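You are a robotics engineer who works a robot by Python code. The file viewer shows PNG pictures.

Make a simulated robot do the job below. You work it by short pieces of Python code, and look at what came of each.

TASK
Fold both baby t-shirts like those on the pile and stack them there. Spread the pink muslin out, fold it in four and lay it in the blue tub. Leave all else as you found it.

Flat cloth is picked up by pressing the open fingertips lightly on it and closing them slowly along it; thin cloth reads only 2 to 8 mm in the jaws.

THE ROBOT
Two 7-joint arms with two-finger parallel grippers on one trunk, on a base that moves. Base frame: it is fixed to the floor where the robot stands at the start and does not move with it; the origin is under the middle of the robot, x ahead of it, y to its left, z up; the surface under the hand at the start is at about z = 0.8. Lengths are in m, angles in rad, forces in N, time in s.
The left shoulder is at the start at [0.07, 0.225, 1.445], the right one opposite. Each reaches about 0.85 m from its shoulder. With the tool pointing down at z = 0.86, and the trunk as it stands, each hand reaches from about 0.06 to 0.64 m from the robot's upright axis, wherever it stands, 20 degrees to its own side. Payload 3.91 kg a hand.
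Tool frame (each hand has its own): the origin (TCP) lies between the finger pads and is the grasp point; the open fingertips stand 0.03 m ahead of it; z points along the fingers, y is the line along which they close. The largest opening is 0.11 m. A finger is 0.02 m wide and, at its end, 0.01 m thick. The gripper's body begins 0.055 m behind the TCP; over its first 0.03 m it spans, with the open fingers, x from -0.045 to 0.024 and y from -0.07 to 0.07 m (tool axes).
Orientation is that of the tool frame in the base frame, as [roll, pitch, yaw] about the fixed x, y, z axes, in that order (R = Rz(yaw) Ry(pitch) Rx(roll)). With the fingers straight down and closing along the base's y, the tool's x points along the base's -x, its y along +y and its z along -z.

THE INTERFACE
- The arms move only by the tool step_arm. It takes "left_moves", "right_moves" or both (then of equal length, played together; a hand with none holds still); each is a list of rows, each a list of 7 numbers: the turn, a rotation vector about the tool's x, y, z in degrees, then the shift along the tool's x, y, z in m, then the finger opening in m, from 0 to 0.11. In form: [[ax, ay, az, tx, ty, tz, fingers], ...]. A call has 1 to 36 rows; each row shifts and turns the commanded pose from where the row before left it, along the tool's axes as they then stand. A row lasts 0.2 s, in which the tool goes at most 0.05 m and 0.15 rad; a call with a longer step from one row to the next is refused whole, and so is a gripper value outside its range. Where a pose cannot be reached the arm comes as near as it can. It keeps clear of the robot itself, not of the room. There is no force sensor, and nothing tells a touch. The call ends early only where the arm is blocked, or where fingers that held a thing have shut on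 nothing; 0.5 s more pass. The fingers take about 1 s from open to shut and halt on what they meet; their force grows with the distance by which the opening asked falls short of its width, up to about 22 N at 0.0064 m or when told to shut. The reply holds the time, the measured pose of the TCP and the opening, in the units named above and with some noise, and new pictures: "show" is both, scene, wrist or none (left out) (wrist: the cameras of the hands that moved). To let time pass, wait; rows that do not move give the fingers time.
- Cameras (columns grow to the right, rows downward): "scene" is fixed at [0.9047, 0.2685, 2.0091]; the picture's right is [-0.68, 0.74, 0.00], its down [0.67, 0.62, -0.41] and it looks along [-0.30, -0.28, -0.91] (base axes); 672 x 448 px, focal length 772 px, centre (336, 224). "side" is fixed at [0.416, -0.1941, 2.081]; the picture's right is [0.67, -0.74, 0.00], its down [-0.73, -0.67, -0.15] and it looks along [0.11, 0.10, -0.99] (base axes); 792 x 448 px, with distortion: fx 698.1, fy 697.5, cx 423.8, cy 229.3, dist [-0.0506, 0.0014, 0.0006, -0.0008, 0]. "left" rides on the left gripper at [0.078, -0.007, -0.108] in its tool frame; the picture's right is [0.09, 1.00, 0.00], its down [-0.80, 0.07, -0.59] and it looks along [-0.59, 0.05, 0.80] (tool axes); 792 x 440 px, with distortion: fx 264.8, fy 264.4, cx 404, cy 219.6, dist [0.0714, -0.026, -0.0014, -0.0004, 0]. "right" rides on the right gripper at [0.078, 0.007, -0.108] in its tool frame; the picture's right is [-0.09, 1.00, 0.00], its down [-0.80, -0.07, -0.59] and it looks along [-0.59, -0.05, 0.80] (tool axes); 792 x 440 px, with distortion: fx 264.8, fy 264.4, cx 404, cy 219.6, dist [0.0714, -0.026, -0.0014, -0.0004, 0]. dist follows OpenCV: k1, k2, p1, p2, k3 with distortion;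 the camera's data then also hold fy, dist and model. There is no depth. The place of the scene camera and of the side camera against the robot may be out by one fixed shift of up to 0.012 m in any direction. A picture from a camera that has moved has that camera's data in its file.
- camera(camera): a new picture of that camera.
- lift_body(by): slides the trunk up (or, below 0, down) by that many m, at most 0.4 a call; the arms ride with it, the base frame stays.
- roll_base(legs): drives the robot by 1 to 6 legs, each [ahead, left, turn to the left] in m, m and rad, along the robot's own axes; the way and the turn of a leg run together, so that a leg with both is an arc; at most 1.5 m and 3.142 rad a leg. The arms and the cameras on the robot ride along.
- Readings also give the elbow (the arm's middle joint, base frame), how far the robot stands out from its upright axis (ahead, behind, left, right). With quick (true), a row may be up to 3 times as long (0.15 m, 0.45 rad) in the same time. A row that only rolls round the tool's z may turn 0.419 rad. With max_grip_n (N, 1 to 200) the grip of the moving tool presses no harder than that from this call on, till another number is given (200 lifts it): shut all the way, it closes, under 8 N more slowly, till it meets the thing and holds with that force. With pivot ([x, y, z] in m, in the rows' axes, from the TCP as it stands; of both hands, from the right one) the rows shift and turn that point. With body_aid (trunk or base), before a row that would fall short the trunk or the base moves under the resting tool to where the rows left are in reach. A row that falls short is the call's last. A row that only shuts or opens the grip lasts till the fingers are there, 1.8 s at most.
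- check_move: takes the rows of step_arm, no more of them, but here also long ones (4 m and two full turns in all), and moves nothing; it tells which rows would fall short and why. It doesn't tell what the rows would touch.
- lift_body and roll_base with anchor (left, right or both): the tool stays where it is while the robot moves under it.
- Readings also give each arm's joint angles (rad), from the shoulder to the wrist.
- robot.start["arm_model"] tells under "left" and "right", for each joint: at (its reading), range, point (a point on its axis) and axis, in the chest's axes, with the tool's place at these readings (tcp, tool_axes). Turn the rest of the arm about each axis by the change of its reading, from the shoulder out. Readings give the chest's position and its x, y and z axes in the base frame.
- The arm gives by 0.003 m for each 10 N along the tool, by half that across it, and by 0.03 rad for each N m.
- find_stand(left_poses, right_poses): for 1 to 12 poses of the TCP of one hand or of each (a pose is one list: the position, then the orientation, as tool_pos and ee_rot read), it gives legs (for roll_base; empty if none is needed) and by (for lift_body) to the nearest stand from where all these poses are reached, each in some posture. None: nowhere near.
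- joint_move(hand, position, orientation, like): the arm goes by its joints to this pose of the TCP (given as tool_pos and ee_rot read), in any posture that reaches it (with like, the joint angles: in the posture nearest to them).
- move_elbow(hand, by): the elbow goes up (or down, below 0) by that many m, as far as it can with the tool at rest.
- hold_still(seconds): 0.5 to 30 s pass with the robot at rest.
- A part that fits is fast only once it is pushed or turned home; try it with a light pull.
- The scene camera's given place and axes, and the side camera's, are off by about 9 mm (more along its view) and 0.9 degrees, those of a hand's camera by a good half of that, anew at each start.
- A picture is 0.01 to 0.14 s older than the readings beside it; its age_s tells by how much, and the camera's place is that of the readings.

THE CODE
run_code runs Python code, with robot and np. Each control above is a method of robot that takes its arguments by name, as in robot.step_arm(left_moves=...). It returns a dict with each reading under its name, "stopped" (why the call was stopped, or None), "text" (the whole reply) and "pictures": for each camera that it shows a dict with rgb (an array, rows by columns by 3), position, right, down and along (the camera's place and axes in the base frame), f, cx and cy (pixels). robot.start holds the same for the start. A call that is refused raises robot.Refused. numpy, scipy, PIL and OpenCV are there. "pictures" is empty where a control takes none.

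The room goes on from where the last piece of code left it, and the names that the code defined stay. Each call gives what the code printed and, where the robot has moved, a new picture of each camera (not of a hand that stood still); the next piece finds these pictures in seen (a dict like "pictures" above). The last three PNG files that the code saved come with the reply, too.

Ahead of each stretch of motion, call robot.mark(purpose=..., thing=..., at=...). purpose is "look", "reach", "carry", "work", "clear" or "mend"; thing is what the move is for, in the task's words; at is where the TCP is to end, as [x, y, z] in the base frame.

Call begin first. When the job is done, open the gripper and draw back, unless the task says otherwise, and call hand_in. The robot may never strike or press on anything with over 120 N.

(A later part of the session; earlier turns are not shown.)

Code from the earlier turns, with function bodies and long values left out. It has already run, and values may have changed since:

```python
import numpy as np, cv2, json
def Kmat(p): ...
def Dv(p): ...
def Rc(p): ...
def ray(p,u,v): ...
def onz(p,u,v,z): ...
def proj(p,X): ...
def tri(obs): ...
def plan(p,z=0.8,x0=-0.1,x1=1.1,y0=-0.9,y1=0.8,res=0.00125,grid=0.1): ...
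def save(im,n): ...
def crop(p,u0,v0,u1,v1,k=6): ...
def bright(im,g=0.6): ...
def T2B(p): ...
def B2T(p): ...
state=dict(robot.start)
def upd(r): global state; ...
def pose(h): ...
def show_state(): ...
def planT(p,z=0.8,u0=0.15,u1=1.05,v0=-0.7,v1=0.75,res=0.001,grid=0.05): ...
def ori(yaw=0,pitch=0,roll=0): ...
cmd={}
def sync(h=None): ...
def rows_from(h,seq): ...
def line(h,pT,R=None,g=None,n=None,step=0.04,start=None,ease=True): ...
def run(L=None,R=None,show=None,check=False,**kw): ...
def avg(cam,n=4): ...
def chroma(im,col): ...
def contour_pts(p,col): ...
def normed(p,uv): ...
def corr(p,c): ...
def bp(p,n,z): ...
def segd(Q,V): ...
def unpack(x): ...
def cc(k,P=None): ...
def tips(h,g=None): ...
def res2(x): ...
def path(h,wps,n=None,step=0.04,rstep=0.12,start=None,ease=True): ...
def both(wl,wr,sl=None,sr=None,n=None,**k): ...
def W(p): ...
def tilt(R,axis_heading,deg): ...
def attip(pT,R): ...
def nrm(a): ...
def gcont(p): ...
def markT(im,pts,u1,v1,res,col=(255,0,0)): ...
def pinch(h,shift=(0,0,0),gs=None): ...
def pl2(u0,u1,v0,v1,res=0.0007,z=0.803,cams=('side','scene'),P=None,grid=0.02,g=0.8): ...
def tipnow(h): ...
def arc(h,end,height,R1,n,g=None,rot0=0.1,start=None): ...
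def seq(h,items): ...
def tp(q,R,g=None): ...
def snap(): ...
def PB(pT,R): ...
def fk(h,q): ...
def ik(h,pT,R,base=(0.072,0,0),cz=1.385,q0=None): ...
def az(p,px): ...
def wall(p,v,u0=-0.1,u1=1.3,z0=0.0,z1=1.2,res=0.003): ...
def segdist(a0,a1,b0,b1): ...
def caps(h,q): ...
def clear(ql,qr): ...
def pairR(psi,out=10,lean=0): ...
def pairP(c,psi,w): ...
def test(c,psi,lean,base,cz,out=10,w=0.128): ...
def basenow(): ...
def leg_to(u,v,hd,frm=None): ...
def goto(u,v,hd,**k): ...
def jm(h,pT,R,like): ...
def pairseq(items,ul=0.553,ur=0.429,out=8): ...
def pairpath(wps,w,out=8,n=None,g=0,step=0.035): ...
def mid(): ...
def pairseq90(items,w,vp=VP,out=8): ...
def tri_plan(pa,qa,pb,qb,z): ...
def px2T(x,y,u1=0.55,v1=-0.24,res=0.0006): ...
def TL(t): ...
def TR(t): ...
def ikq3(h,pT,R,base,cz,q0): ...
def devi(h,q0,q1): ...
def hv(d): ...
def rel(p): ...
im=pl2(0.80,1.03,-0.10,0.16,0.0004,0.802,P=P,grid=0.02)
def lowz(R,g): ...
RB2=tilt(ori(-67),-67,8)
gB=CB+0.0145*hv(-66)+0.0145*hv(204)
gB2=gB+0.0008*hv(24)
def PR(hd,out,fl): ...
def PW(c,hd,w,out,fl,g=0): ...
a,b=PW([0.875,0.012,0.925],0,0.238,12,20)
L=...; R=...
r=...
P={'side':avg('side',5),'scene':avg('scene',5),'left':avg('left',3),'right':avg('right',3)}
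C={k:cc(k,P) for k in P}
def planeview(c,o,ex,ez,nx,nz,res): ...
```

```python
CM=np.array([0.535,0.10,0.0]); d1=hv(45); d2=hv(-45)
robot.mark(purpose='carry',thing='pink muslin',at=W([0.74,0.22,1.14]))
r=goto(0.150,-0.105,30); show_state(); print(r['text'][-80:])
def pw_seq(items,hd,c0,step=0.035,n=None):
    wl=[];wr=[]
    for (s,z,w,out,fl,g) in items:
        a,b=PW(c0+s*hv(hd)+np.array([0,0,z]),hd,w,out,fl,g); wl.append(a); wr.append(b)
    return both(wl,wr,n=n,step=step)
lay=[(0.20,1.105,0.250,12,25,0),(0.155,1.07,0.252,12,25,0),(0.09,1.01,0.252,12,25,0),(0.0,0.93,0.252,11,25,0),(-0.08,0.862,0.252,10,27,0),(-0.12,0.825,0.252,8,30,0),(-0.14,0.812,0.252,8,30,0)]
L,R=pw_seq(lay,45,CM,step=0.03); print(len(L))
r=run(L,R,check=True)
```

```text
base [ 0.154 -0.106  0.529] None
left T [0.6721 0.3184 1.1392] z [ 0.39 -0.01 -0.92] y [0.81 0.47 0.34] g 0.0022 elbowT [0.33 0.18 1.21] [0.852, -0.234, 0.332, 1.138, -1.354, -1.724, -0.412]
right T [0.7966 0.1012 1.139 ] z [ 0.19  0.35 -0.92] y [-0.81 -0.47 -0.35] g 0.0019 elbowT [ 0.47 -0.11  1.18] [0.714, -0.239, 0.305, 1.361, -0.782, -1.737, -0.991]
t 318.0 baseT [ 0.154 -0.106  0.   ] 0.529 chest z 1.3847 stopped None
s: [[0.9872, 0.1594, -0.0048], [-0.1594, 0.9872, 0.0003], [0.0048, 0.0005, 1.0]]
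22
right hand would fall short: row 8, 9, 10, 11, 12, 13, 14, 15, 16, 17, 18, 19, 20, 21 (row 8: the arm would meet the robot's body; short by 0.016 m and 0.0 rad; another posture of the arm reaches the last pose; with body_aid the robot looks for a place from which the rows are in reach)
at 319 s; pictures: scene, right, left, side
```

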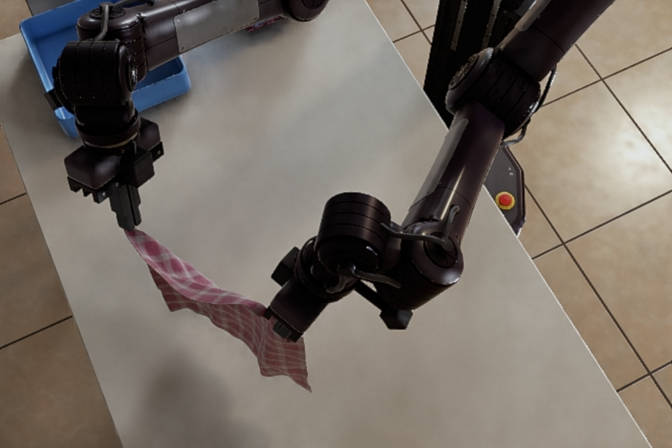

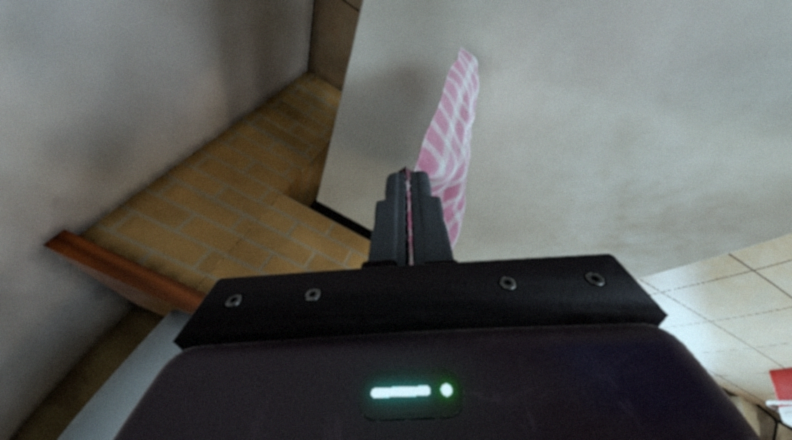

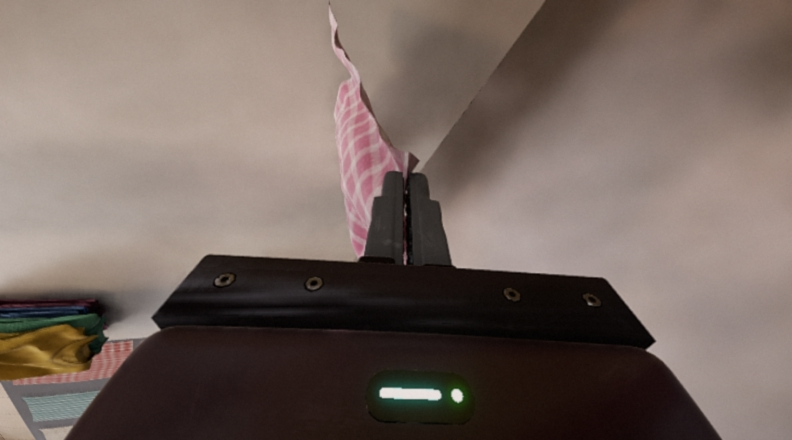

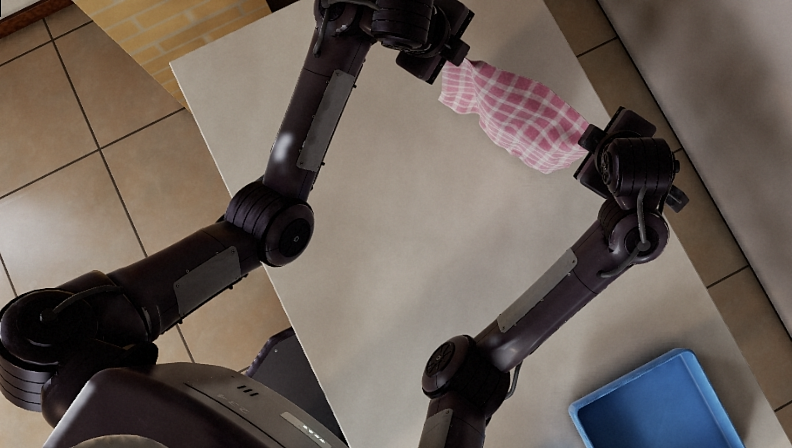

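```python
for out,fl in ((4,25),(0,25),(12,12),(4,12),(20,25),(12,40),(-6,25),(0,12)):
    lay2=[(s,z,w,out,(fl if z>0.85 else 30),g) for (s,z,w,o,f,g) in lay]
    L,R=pw_seq(lay2,45,CM,step=0.03); print(out,fl,end=' ')
    r=run(L,R,check=True)
```

```text
4 25 right hand would fall short: row 12 (row 12: the arm would meet the robot's body; short by 0.027 m and 0.0 rad; another posture of the arm reaches the last pose; with body_aid the robot looks for a place from which the rows are in reach)
0 25 every row is in reach
12 12 right hand would fall short: row 15, 16, 17, 18, 19, 20, 21 (row 15: the arm would meet the robot's body; short by 0.029 m and 0.0 rad; another posture of the arm reaches the last pose; with body_aid the robot looks for a place from which the rows are in reach)
4 12 every row is in reach
20 25 left hand would fall short: row 9, 10, 11, 12, 13, 14, 15, 16, 17, 18, 19, 20, 21, 22 (row 9: the arm would meet the robot's body; short by 0.01 m and 0.0 rad; another posture of the arm reaches the last pose; with body_aid the robot looks for a place from which the rows are in reach)
right hand would fall short: row 4, 8, 9, 10, 11, 12, 13, 14, 15, 16, 17, 18, 19, 20, 21 (row 4: the arm would meet the robot's body; short by 0.005 m and 0.052 rad; another posture of the arm reaches the last pose; with body_aid the robot looks for a place from which the rows are in reach)
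12 40 every row is in reach
-6 25 every row is in reach
0 12 every row is in reach
at 320 s; pictures: scene, side
```

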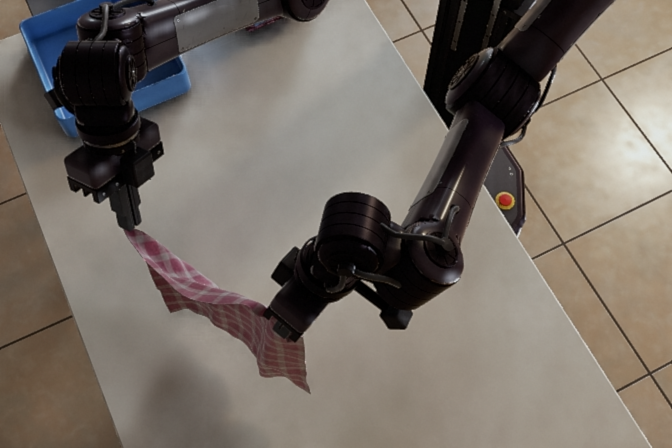

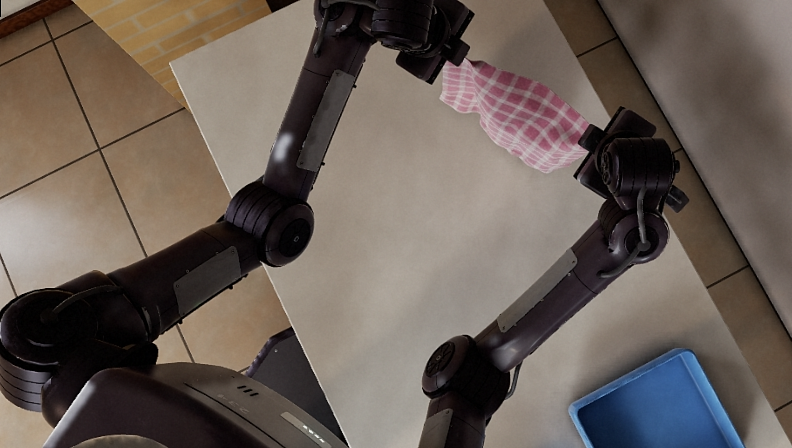

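```python
lay2=[(s,z,w,(2 if z>0.85 else 5),(13 if z>0.85 else (22 if z>0.82 else 28)),g) for (s,z,w,o,f,g) in lay]
L,R=pw_seq(lay2,45,CM,step=0.03)
r=run(L,R,check=True)
if 'short' not in r['text']:
    robot.mark(purpose='work',thing='pink muslin',at=W(CM-0.15*d1+[0,0,0.84]))
    r=run(L,R); show_state()
    P={'side':avg('side',4),'scene':avg('scene',4)}
    save(pl2(0.28,0.80,-0.16,0.36,0.0007,0.802,P=P,grid=0.05),'a.png')
```

```text
every row is in reach
left err mm [-0.7  0.1 -0.4] deg 0.1 g 0.0022
right err mm [-0.8  0.2  1. ] deg 0.3 g 0.0019
left T [0.3344 0.0821 0.838 ] z [ 0.39  0.27 -0.88] y [0.63 0.62 0.47] g 0.0022 elbowT [0.09 0.29 1.13] [0.307, 0.581, -1.833, 1.824, 0.956, -1.178, -0.457]
right T [ 0.5162 -0.0997  0.8394] z [ 0.27  0.39 -0.88] y [-0.62 -0.63 -0.47] g 0.0019 elbowT [ 0.19 -0.36  1.14] [-0.667, 0.037, 0.016, 1.923, -0.323, -0.77, -1.545]
t 327.4 baseT [ 0.154 -0.106  0.   ] 0.529 chest z 1.3847 stopped None
at 328 s; pictures: scene, right, left, side, a.png
```

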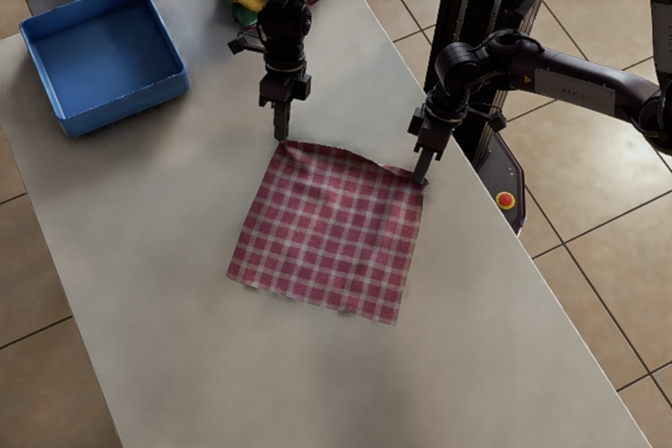

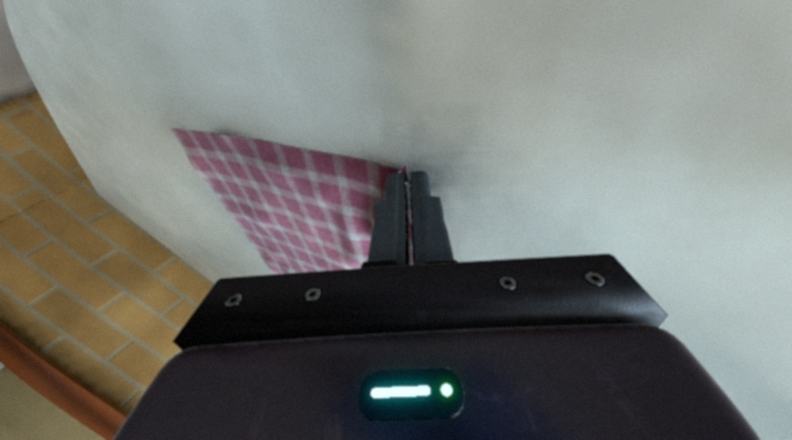

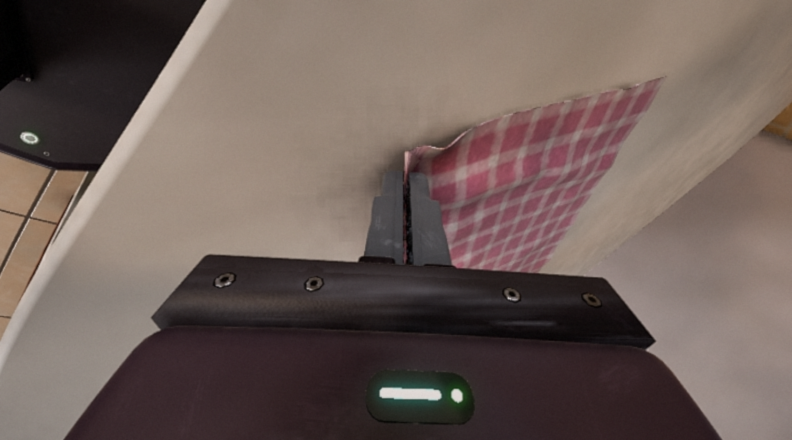

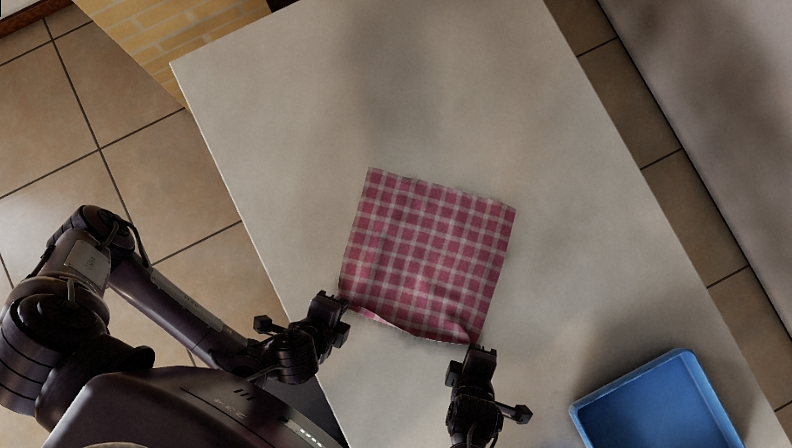

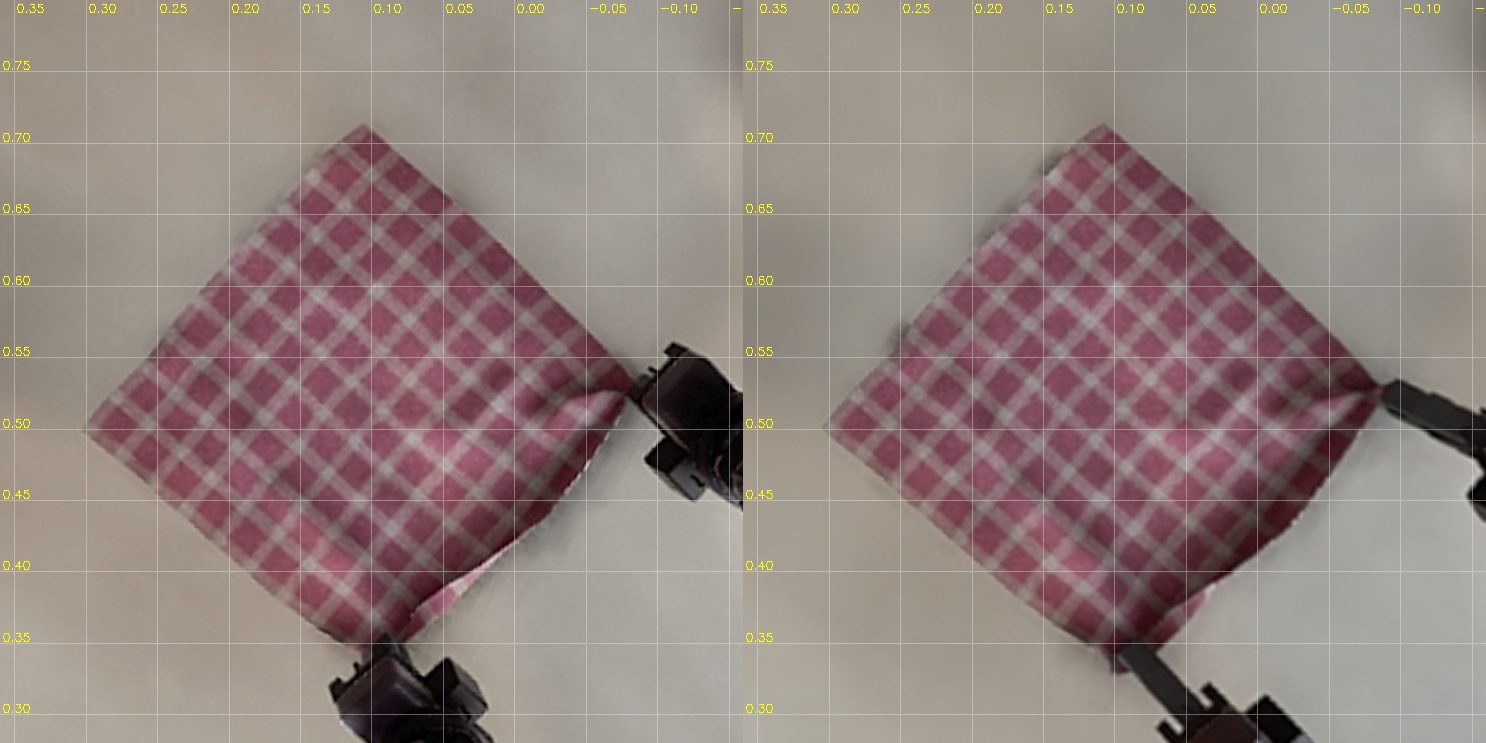

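```python
def rows(items,hd,c0):
    L=[];R=[]
    for (s,z,w,out,fl,g) in items:
        a,b=PW(c0+s*hv(hd)+np.array([0,0,z]),hd,w,out,fl,g); L.append(a); R.append(b)
    return L,R
print(type(L[0]),L[-1]); print(PW(CM,45,0.25,0,0)[0])
rel_=[(-0.142,0.811,0.254,4,25,0.0),(-0.142,0.811,0.254,4,24,0.02),(-0.143,0.810,0.254,3,20,0.022),(-0.152,0.8085,0.254,2,15,0.022),(-0.163,0.8075,0.254,1,10,0.022),(-0.175,0.8075,0.254,0,6,0.022),(-0.185,0.812,0.254,0,4,0.022),(-0.186,0.83,0.254,0,4,0.024),(-0.175,0.855,0.254,0,4,0.026),(-0.16,0.87,0.254,0,4,0.028)]
L,R=rows(rel_,45,CM)
r=run(L,R,check=True)
if 'short' not in r['text']:
    robot.mark(purpose='clear',thing='pink muslin',at=W(CM-0.16*d1+[0,0,0.90]))
    r=run(L,R); show_state()
    P={'side':avg('side',4),'scene':avg('scene',4)}
    save(pl2(0.28,0.80,-0.16,0.36,0.0007,0.802,P=P,grid=0.05),'a.png')
```

```text
<class 'tuple'> (array([ 0.34204353, -0.04531488,  0.83838763]), Rotation.from_matrix(array([[-0.36295195,  0.80848208,  0.46327379],
                            [ 0.92862478,  0.35489882,  0.10817973],
                            [-0.07695395,  0.46947156, -0.87958771]])), 0.0)
(array([0.44661165, 0.18838835, 0.03      ]), Rotation.from_matrix(array([[-0.40194778,  0.91566259,  0.        ],
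                            [ 0.91566259,  0.40194778,  0.        ],
                            [ 0.        ,  0.        , -1.        ]])), 0)
every row is in reach
Traceback (most recent call last):
  File "code129", line 12, in <module>
    r=run(L,R); show_state()
  File "code5", line 33, in run
    r=upd(robot.step_arm(**a,**kw))
          ~~~~~~~~~~~~~~^^^^^^^^^^
Refused: row 1 steps farther than a row can; nothing moved
at 328 s; pictures: scene, side
```

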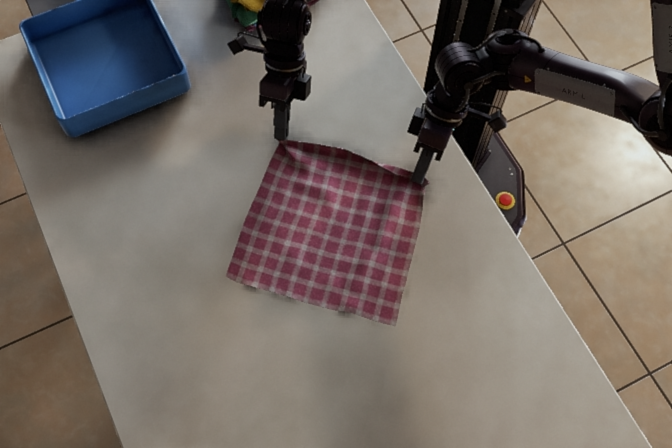

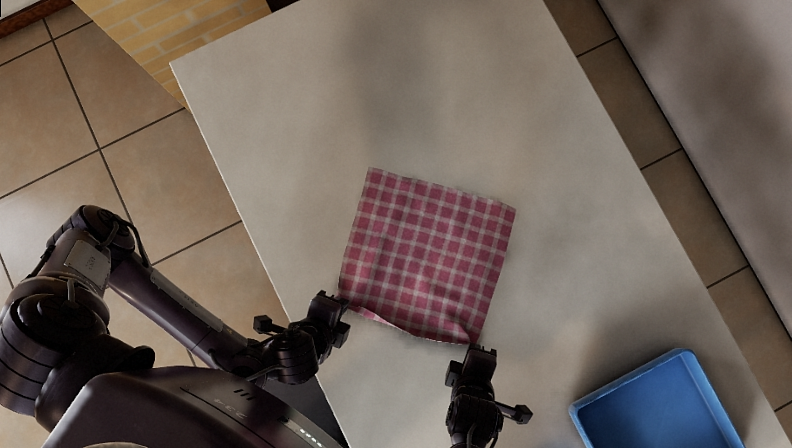

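```python
import types
new={'rows','lay','rel','C','d1','d2','hv','PR','PW','CM','CA','CB','A','ch','ax','bs','P2','lowz','cs','cl','cr','hd'}
for k,f in list(globals().items()):
    if isinstance(f,types.FunctionType) and k not in ('rows','pw_seq','PW','PR','rel','planeview','t2'):
        names=set(f.__code__.co_names)
        for c_ in f.__code__.co_consts:
            if hasattr(c_,'co_names'): names|=set(c_.co_names)
        if names&new: print(k,names&new)
def prow(items,hd,c0):
    L=[];R=[]
    for (s,z,w,out,fl,g) in items:
        a,b=PW(c0+s*hv(hd)+np.array([0,0,z]),hd,w,out,fl,g); L.append((T2B(a[0]),a[1],a[2])); R.append((T2B(b[0]),b[1],b[2]))
    return L,R
L,R=prow(rel_,45,CM)
print(L[0][0],cmd['left'][0],R[0][0],cmd['right'][0],(L[0][1]*cmd['left'][1].inv()).magnitude())
r=run(L,R,check=True)
if 'short' not in r['text'] and np.linalg.norm(L[0][0]-cmd['left'][0])<0.01:
    robot.mark(purpose='clear',thing='pink muslin',at=W(CM-0.16*d1+[0,0,0.90]))
    r=run(L,R); show_state()
    P={'side':avg('side',4),'scene':avg('scene',4)}
    save(pl2(0.28,0.80,-0.16,0.36,0.0007,0.802,P=P,grid=0.05),'a.png')
```

```text
res {'A'}
[ 0.34128633 -0.04512522  0.838123  ] [ 0.34204353 -0.04531488  0.83838763] [ 0.44506337 -0.28153592  0.838123  ] [ 0.4454363  -0.28085017  0.83838763] 0.05519152652812157
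every row is in reach
left err mm [-1.2  0.1 -0.4] deg 0.2 g 0.029
right err mm [-1.2  0.1  0.5] deg 0.2 g 0.0278
left T [0.3294 0.0753 0.8995] z [ 0.05  0.05 -1.  ] y [0.71 0.7  0.07] g 0.029 elbowT [-0.02  0.19  1.12] [-0.305, 0.447, -0.812, 2.082, 0.075, -1.522, -0.492]
right T [ 0.509  -0.1043  0.9004] z [ 0.05  0.05 -1.  ] y [-0.7  -0.71 -0.07] g 0.0278 elbowT [ 0.23 -0.35  1.11] [-0.513, 0.077, -0.129, 2.079, -0.152, -1.491, -1.524]
t 330.4 baseT [ 0.154 -0.106  0.   ] 0.529 chest z 1.3847 stopped None
at 330 s; pictures: scene, right, left, side, a.png
```

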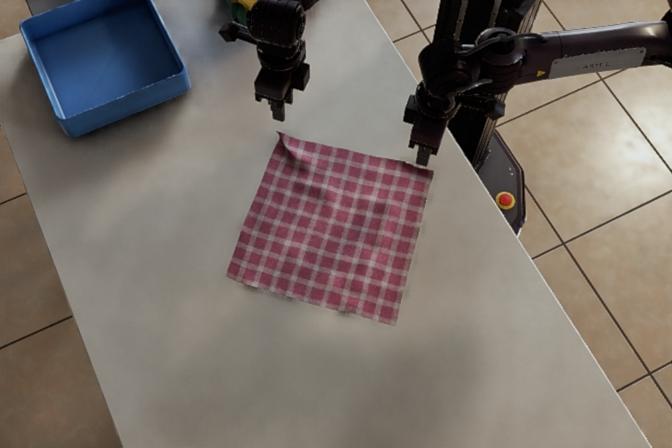

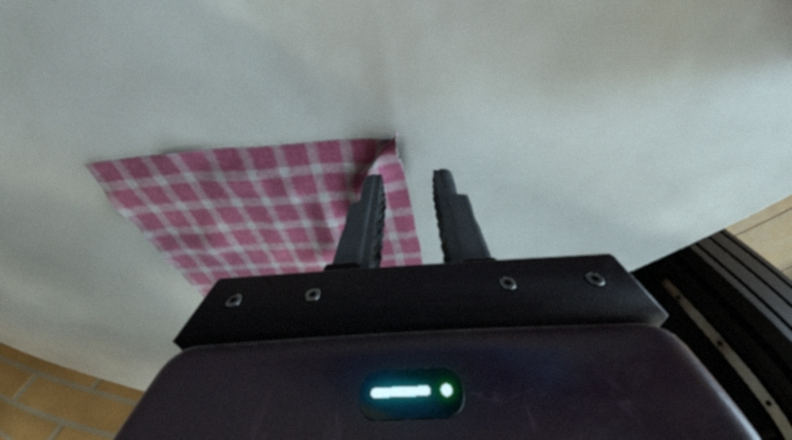

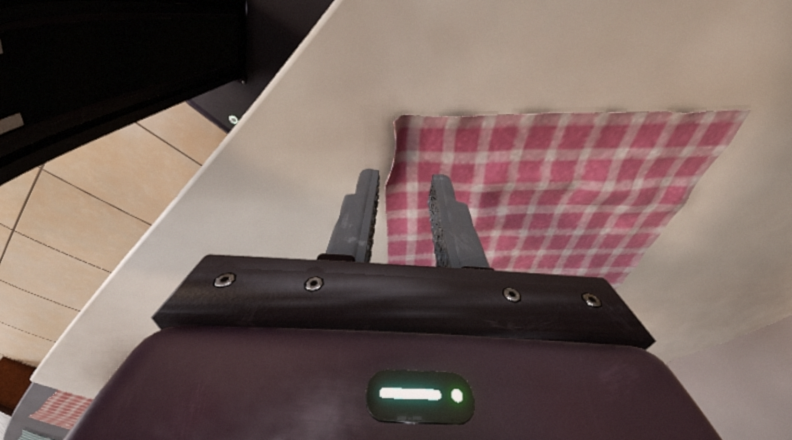

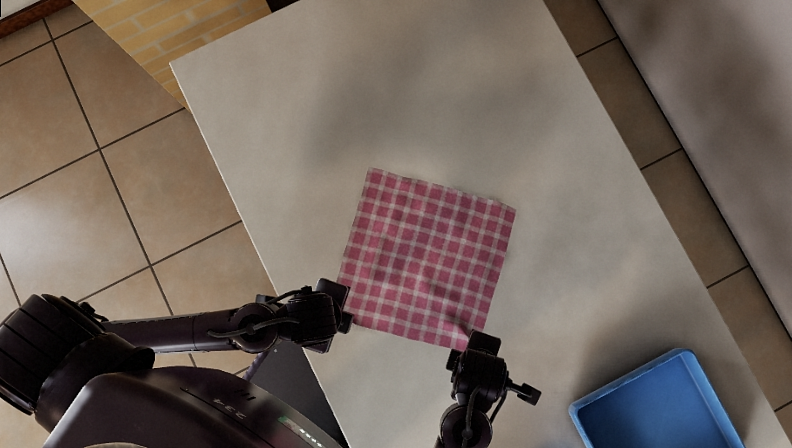

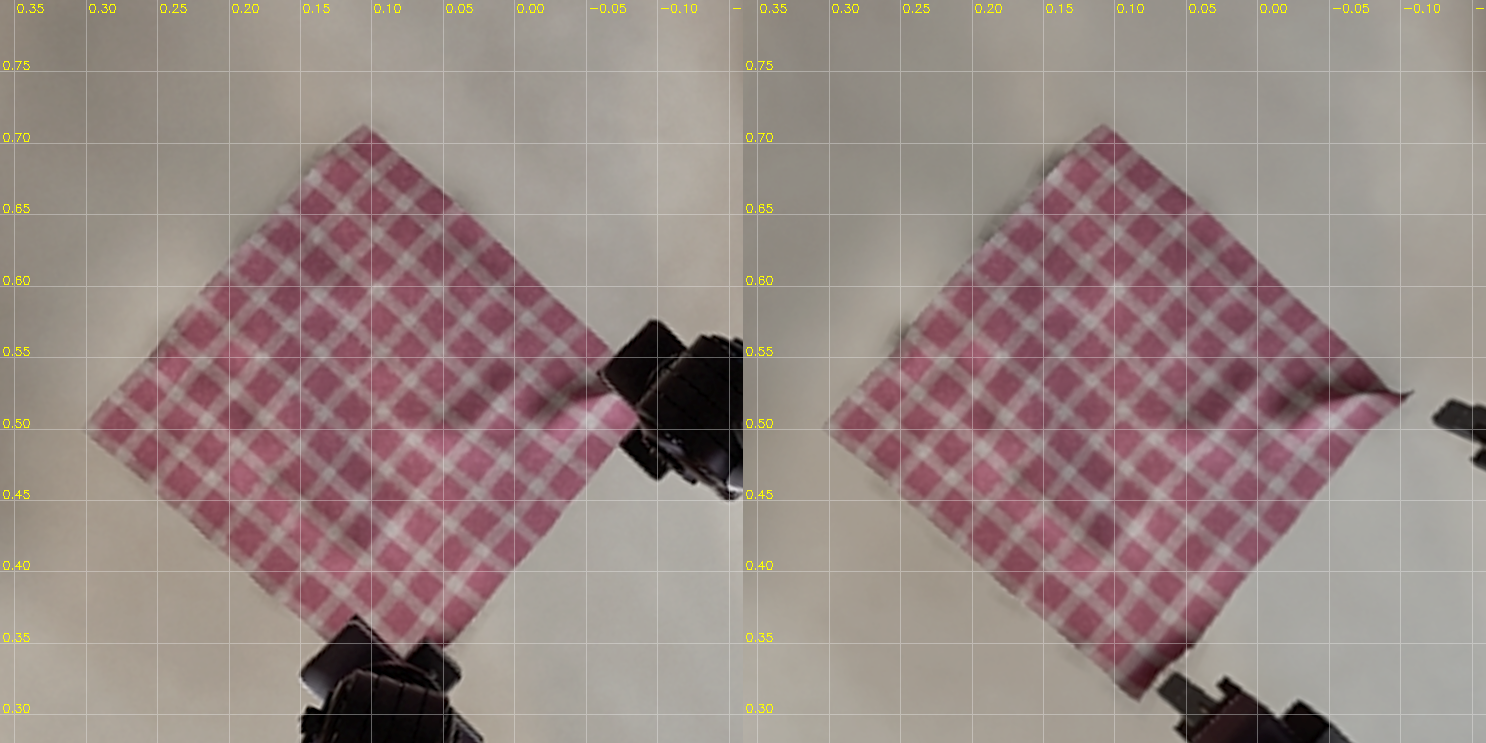

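```python
cC=np.array([0.500,0.304,0.8]); cD=np.array([0.713,0.107,0.8]); cB=np.array([0.312,0.083,0.8]); cA=np.array([0.524,-0.104,0.8])
H1=47.5
Rl,Rr_=PR(H1,3,0)
gl=cC+0.0135*hv(H1-90)-0.0145*hv(H1); gr=cD+0.0135*hv(H1+90)-0.0145*hv(H1)
zt=0.7992+lowz(Rl,0.029); gl[2]=gr[2]=zt
L,R=both([tp(gl-0.05*hv(H1)+[0,0,0.045],Rl,0.029),tp(gl+[0,0,0.014],Rl,0.029)],[tp(gr-0.05*hv(H1)+[0,0,0.045],Rr_,0.029),tp(gr+[0,0,0.014],Rr_,0.029)])
La=L+[(T2B(attip(gl,Rl)),Rl,0.029)]; Ra=R+[(T2B(attip(gr,Rr_)),Rr_,0.029)]
r=run(La,Ra,check=True)
def handplans(cl_,cr_,half=0.055,z=0.802):
    PP={'left':avg('left',4),'right':avg('right',4)}; ims=[]
    for h,c in (('left',cl_),('right',cr_)):
        u0=round(c[0]-half,2); v0=round(c[1]-half,2); u1=u0+2*half; v1=v0+2*half
        b=planT(cc(h,PP),z,u0,u1,v0,v1,0.0002,0.01)
        tt=np.array([B2T(x) for x in tips(h)]); print(h,np.round(tt,4).tolist())
        ims.append(np.array(markT(b,tt,u1,v1,0.0002)))
    n=min(i.shape[0] for i in ims)
    return np.hstack([i[:n] for i in ims])
if 'short' not in r['text']:
    robot.mark(purpose='reach',thing='pink muslin',at=W(gl+[0,0,0.03]))
    r=run(L,R); show_state()
    save(handplans(gl,gr),'a.png')
    P={'side':avg('side',4),'scene':avg('scene',4)}
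    save(pl2(0.28,0.60,-0.14,0.18,0.0004,0.802,P=P,grid=0.02),'b.png')
```

```text
every row is in reach
left err mm [ 0.6  1.4 -1.6] deg 0.3 g 0.029
right err mm [ 0.2 -0.  -0.3] deg 0.2 g 0.0278
left T [0.4996 0.2867 0.8421] z [ 0.04 -0.04 -1.  ] y [0.67 0.74 0.  ] g 0.029 elbowT [0.17 0.14 1.09] [0.157, -0.04, -0.065, 1.304, -0.148, -1.436, -1.054]
right T [0.6946 0.1044 0.8434] z [-0.04  0.03 -1.  ] y [-0.68 -0.73 -0.  ] g 0.0278 elbowT [ 0.45 -0.15  1.14] [0.529, -0.122, -0.175, 0.796, -0.141, -1.335, -1.517]
t 333.3 baseT [ 0.154 -0.106  0.   ] 0.529 chest z 1.3847 stopped None
left [[0.4985, 0.2682, 0.8127], [0.4837, 0.2816, 0.8116], [0.518, 0.2896, 0.8127], [0.5032, 0.3031, 0.8116]]
right [[0.6956, 0.1224, 0.814], [0.7103, 0.1088, 0.8129], [0.6768, 0.102, 0.8139], [0.6914, 0.0884, 0.8129]]
at 333 s; pictures: scene, right, left, side, a.png, b.png
```

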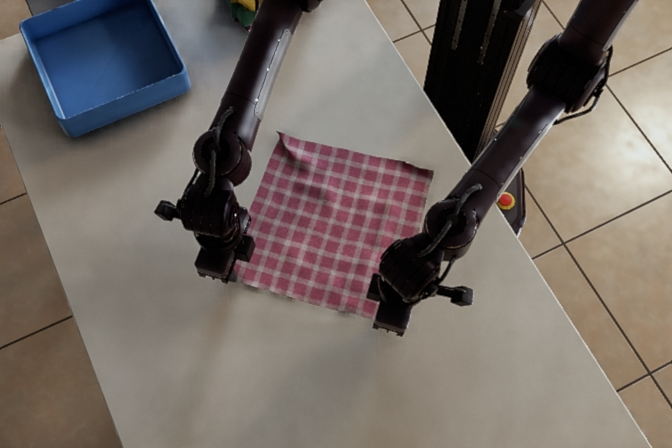

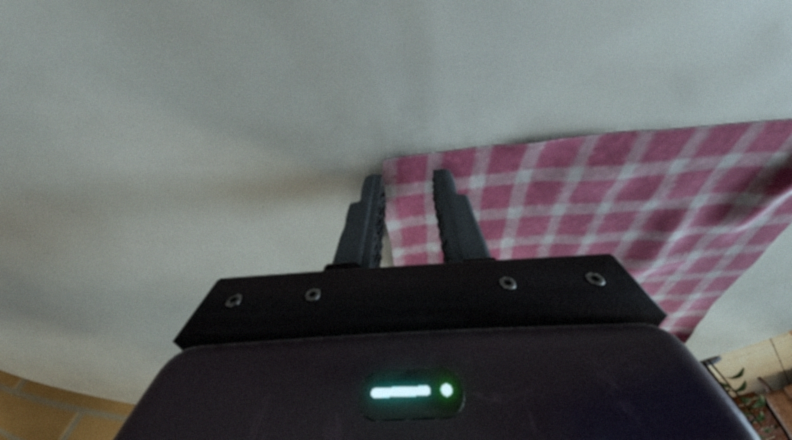

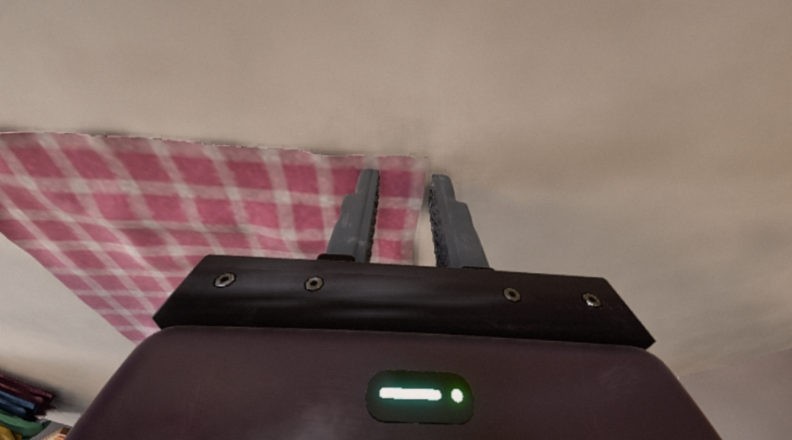

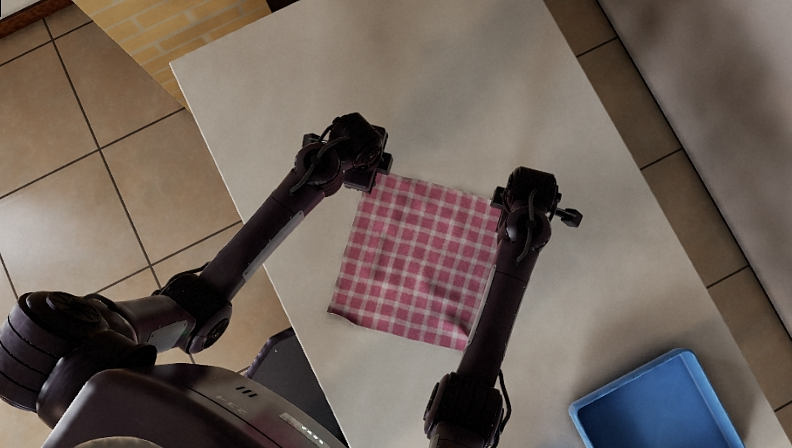

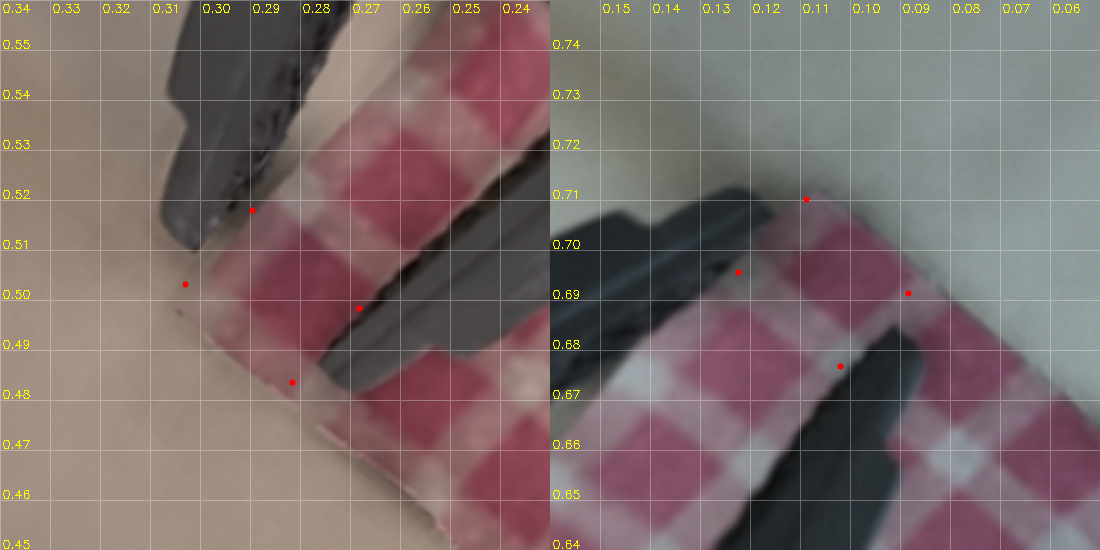

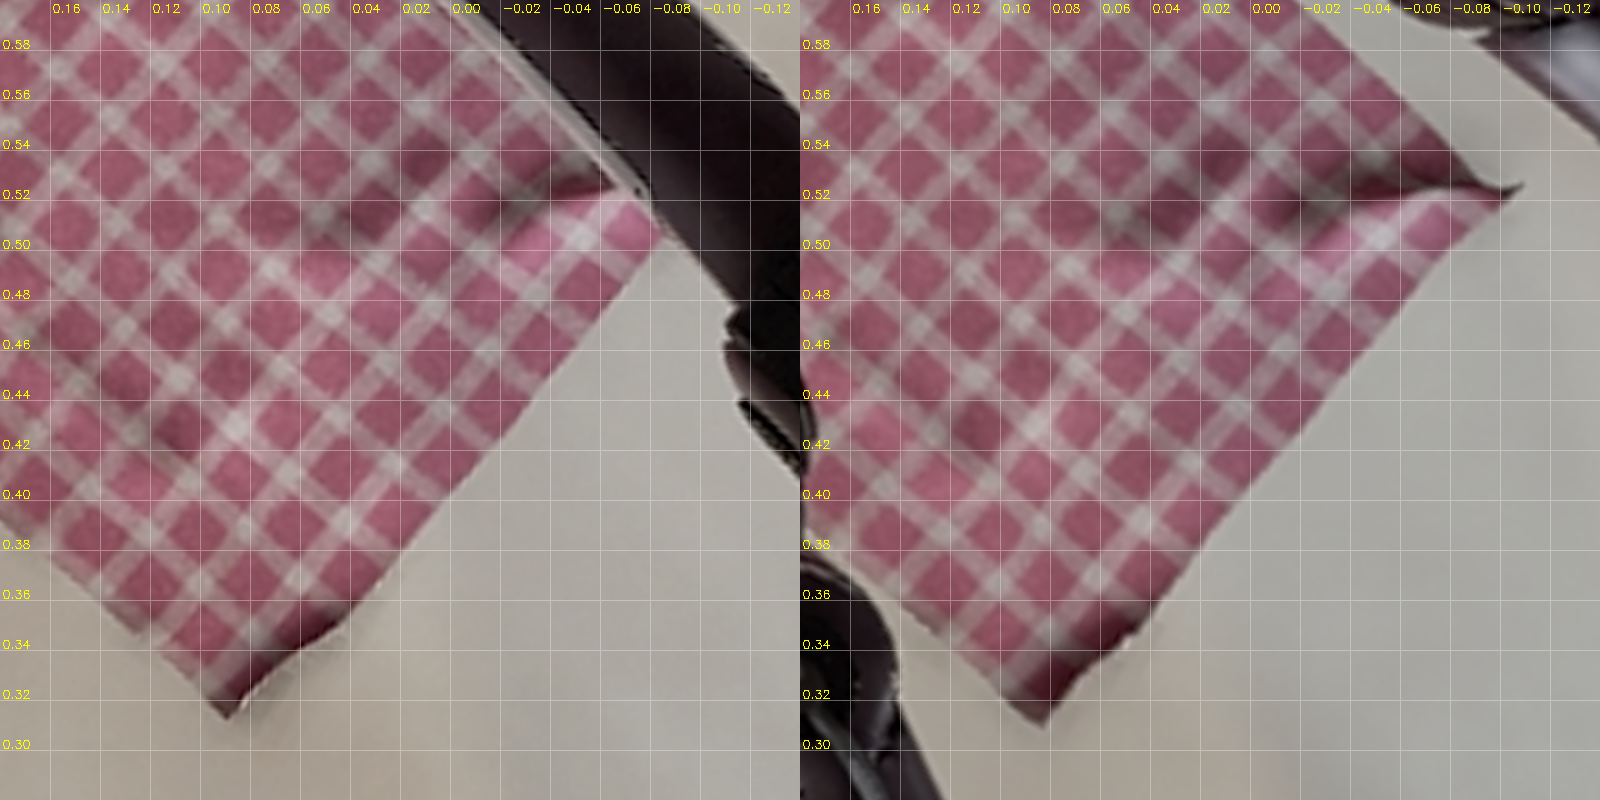

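```python
gl2=gl-0.0015*hv(H1); gr2=gr-0.0003*hv(H1)
r=run(line('left',attip(gl2,Rl),Rl,0.029,n=2),line('right',attip(gr2,Rr_),Rr_,0.029,n=2))
robot.mark(purpose='work',thing='pink muslin',at=W(gl2+[0,0,0.03]))
r=run(pinch('left',-0.012*hv(H1)),pinch('right',-0.012*hv(H1))); show_state()
print(tipnow('left'),tipnow('right'))
Pl2=avg('left',3); Pr2=avg('right',3)
save(np.hstack([np.array(crop(Pl2,330,120,480,260,5)),np.array(crop(Pr2,330,120,480,260,5))]),'a.png')
```

```text
left err mm [0.5 1.3 1.7] deg 0.3 g 0.0194
right err mm [ 0.2 -0.3  1.8] deg 0.2 g 0.0276
left err mm [1.  1.8 1.7] deg 0.2 g 0.0
right err mm [ 0.4 -0.1  1.9] deg 0.1 g 0.0017
left T [0.4909 0.2771 0.8314] z [ 0.04 -0.04 -1.  ] y [0.67 0.74 0.  ] g 0.0 elbowT [0.16 0.14 1.09] [0.126, -0.037, -0.077, 1.309, -0.148, -1.412, -1.045]
right T [0.6865 0.0952 0.8316] z [-0.04  0.03 -1.  ] y [-0.68 -0.74  0.  ] g 0.0017 elbowT [ 0.44 -0.15  1.13] [0.487, -0.126, -0.168, 0.819, -0.08, -1.321, -1.581]
t 336.3 baseT [ 0.154 -0.106  0.   ] 0.529 chest z 1.3844 stopped None
[0.49103672 0.27423577 0.79972336] [0.68494094 0.09636144 0.79972336]
at 336 s; pictures: scene, right, left, side, a.png
```

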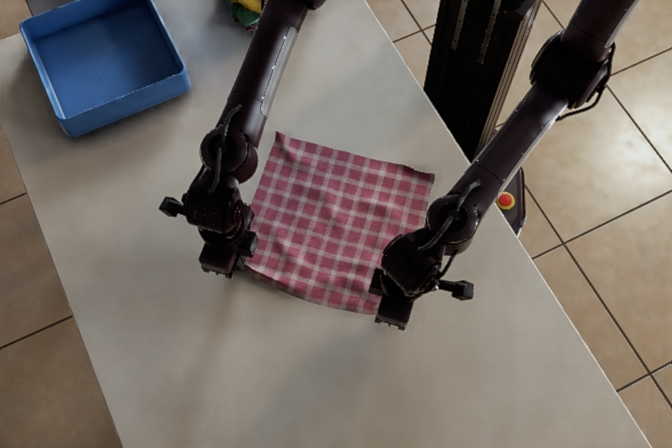

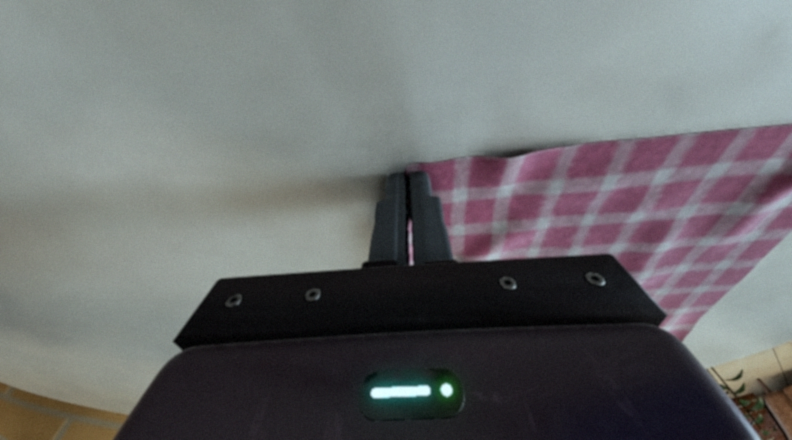

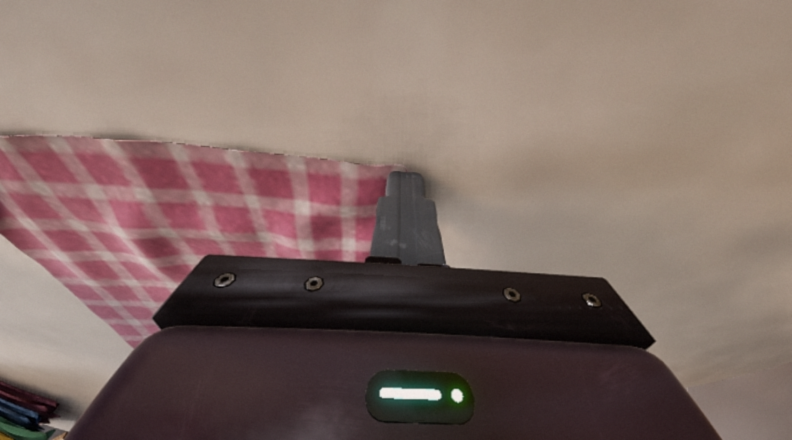

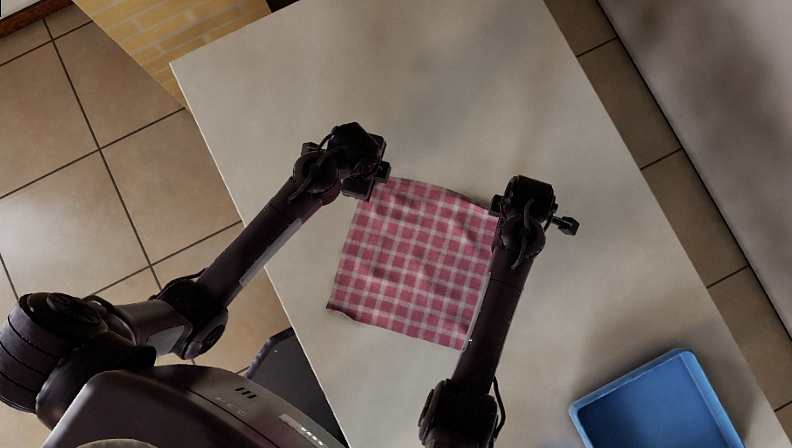

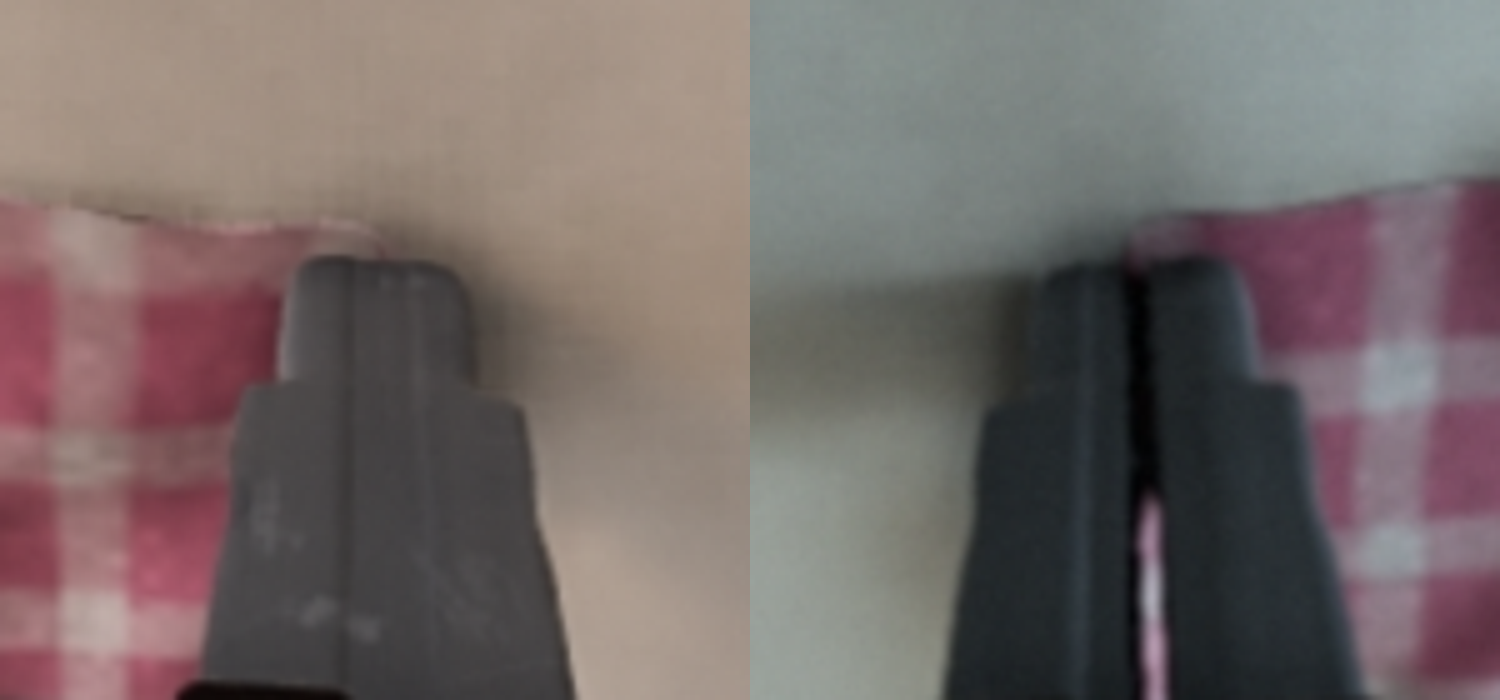

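```python
P={'side':avg('side',5),'scene':avg('scene',5)}
save(pl2(0.28,0.76,-0.14,0.34,0.0006,0.802,P=P,grid=0.05),'a.png')
save(handplans(tipnow('left')-0.02*hv(H1),tipnow('right')-0.02*hv(H1),half=0.08),'b.png')
print(state['text'])
```

```text
left [[0.4995, 0.2693, 0.802], [0.4847, 0.2828, 0.8009], [0.4995, 0.2693, 0.802], [0.4847, 0.2828, 0.8009]]
right [[0.6786, 0.1036, 0.8021], [0.6933, 0.0901, 0.8011], [0.6775, 0.1023, 0.8021], [0.6922, 0.0888, 0.8011]]
t: 336.3
left_tool_pos: [0.558, 0.0799, 0.8314]
left_ee_rot: [3.14, 0.054, 2.03]
left_grip_width: 0.0
left_joint angles: [0.126, -0.037, -0.077, 1.309, -0.148, -1.412, -1.045]
left_elbow: [0.197, 0.074, 1.09]
right_tool_pos: [0.6742, -0.1607, 0.8316]
right_ee_rot: [-3.142, 0.051, -1.115]
right_grip_width: 0.0017
right_joint angles: [0.487, -0.126, -0.168, 0.819, -0.08, -1.321, -1.581]
right_elbow: [0.358, -0.302, 1.131]
left joints allow a turn about the tool's z of: [4.363, -1.222]
right joints allow a turn about the tool's z of: [0.524, -3.84]
trunk travel left (down, up): [-0.88, 0.06]
robot x, y, heading: [0.105, -0.1545, 0.157]
stands out: [0.62, 0.26, 0.28, 0.29]
chest position: [0.1089, -0.1554, 1.3844]
chest axes: [[0.9872, 0.1596, -0.0028], [-0.1596, 0.9872, -0.0002], [0.0028, 0.0007, 1.0]]
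at 336 s; pictures: a.png, b.png
```

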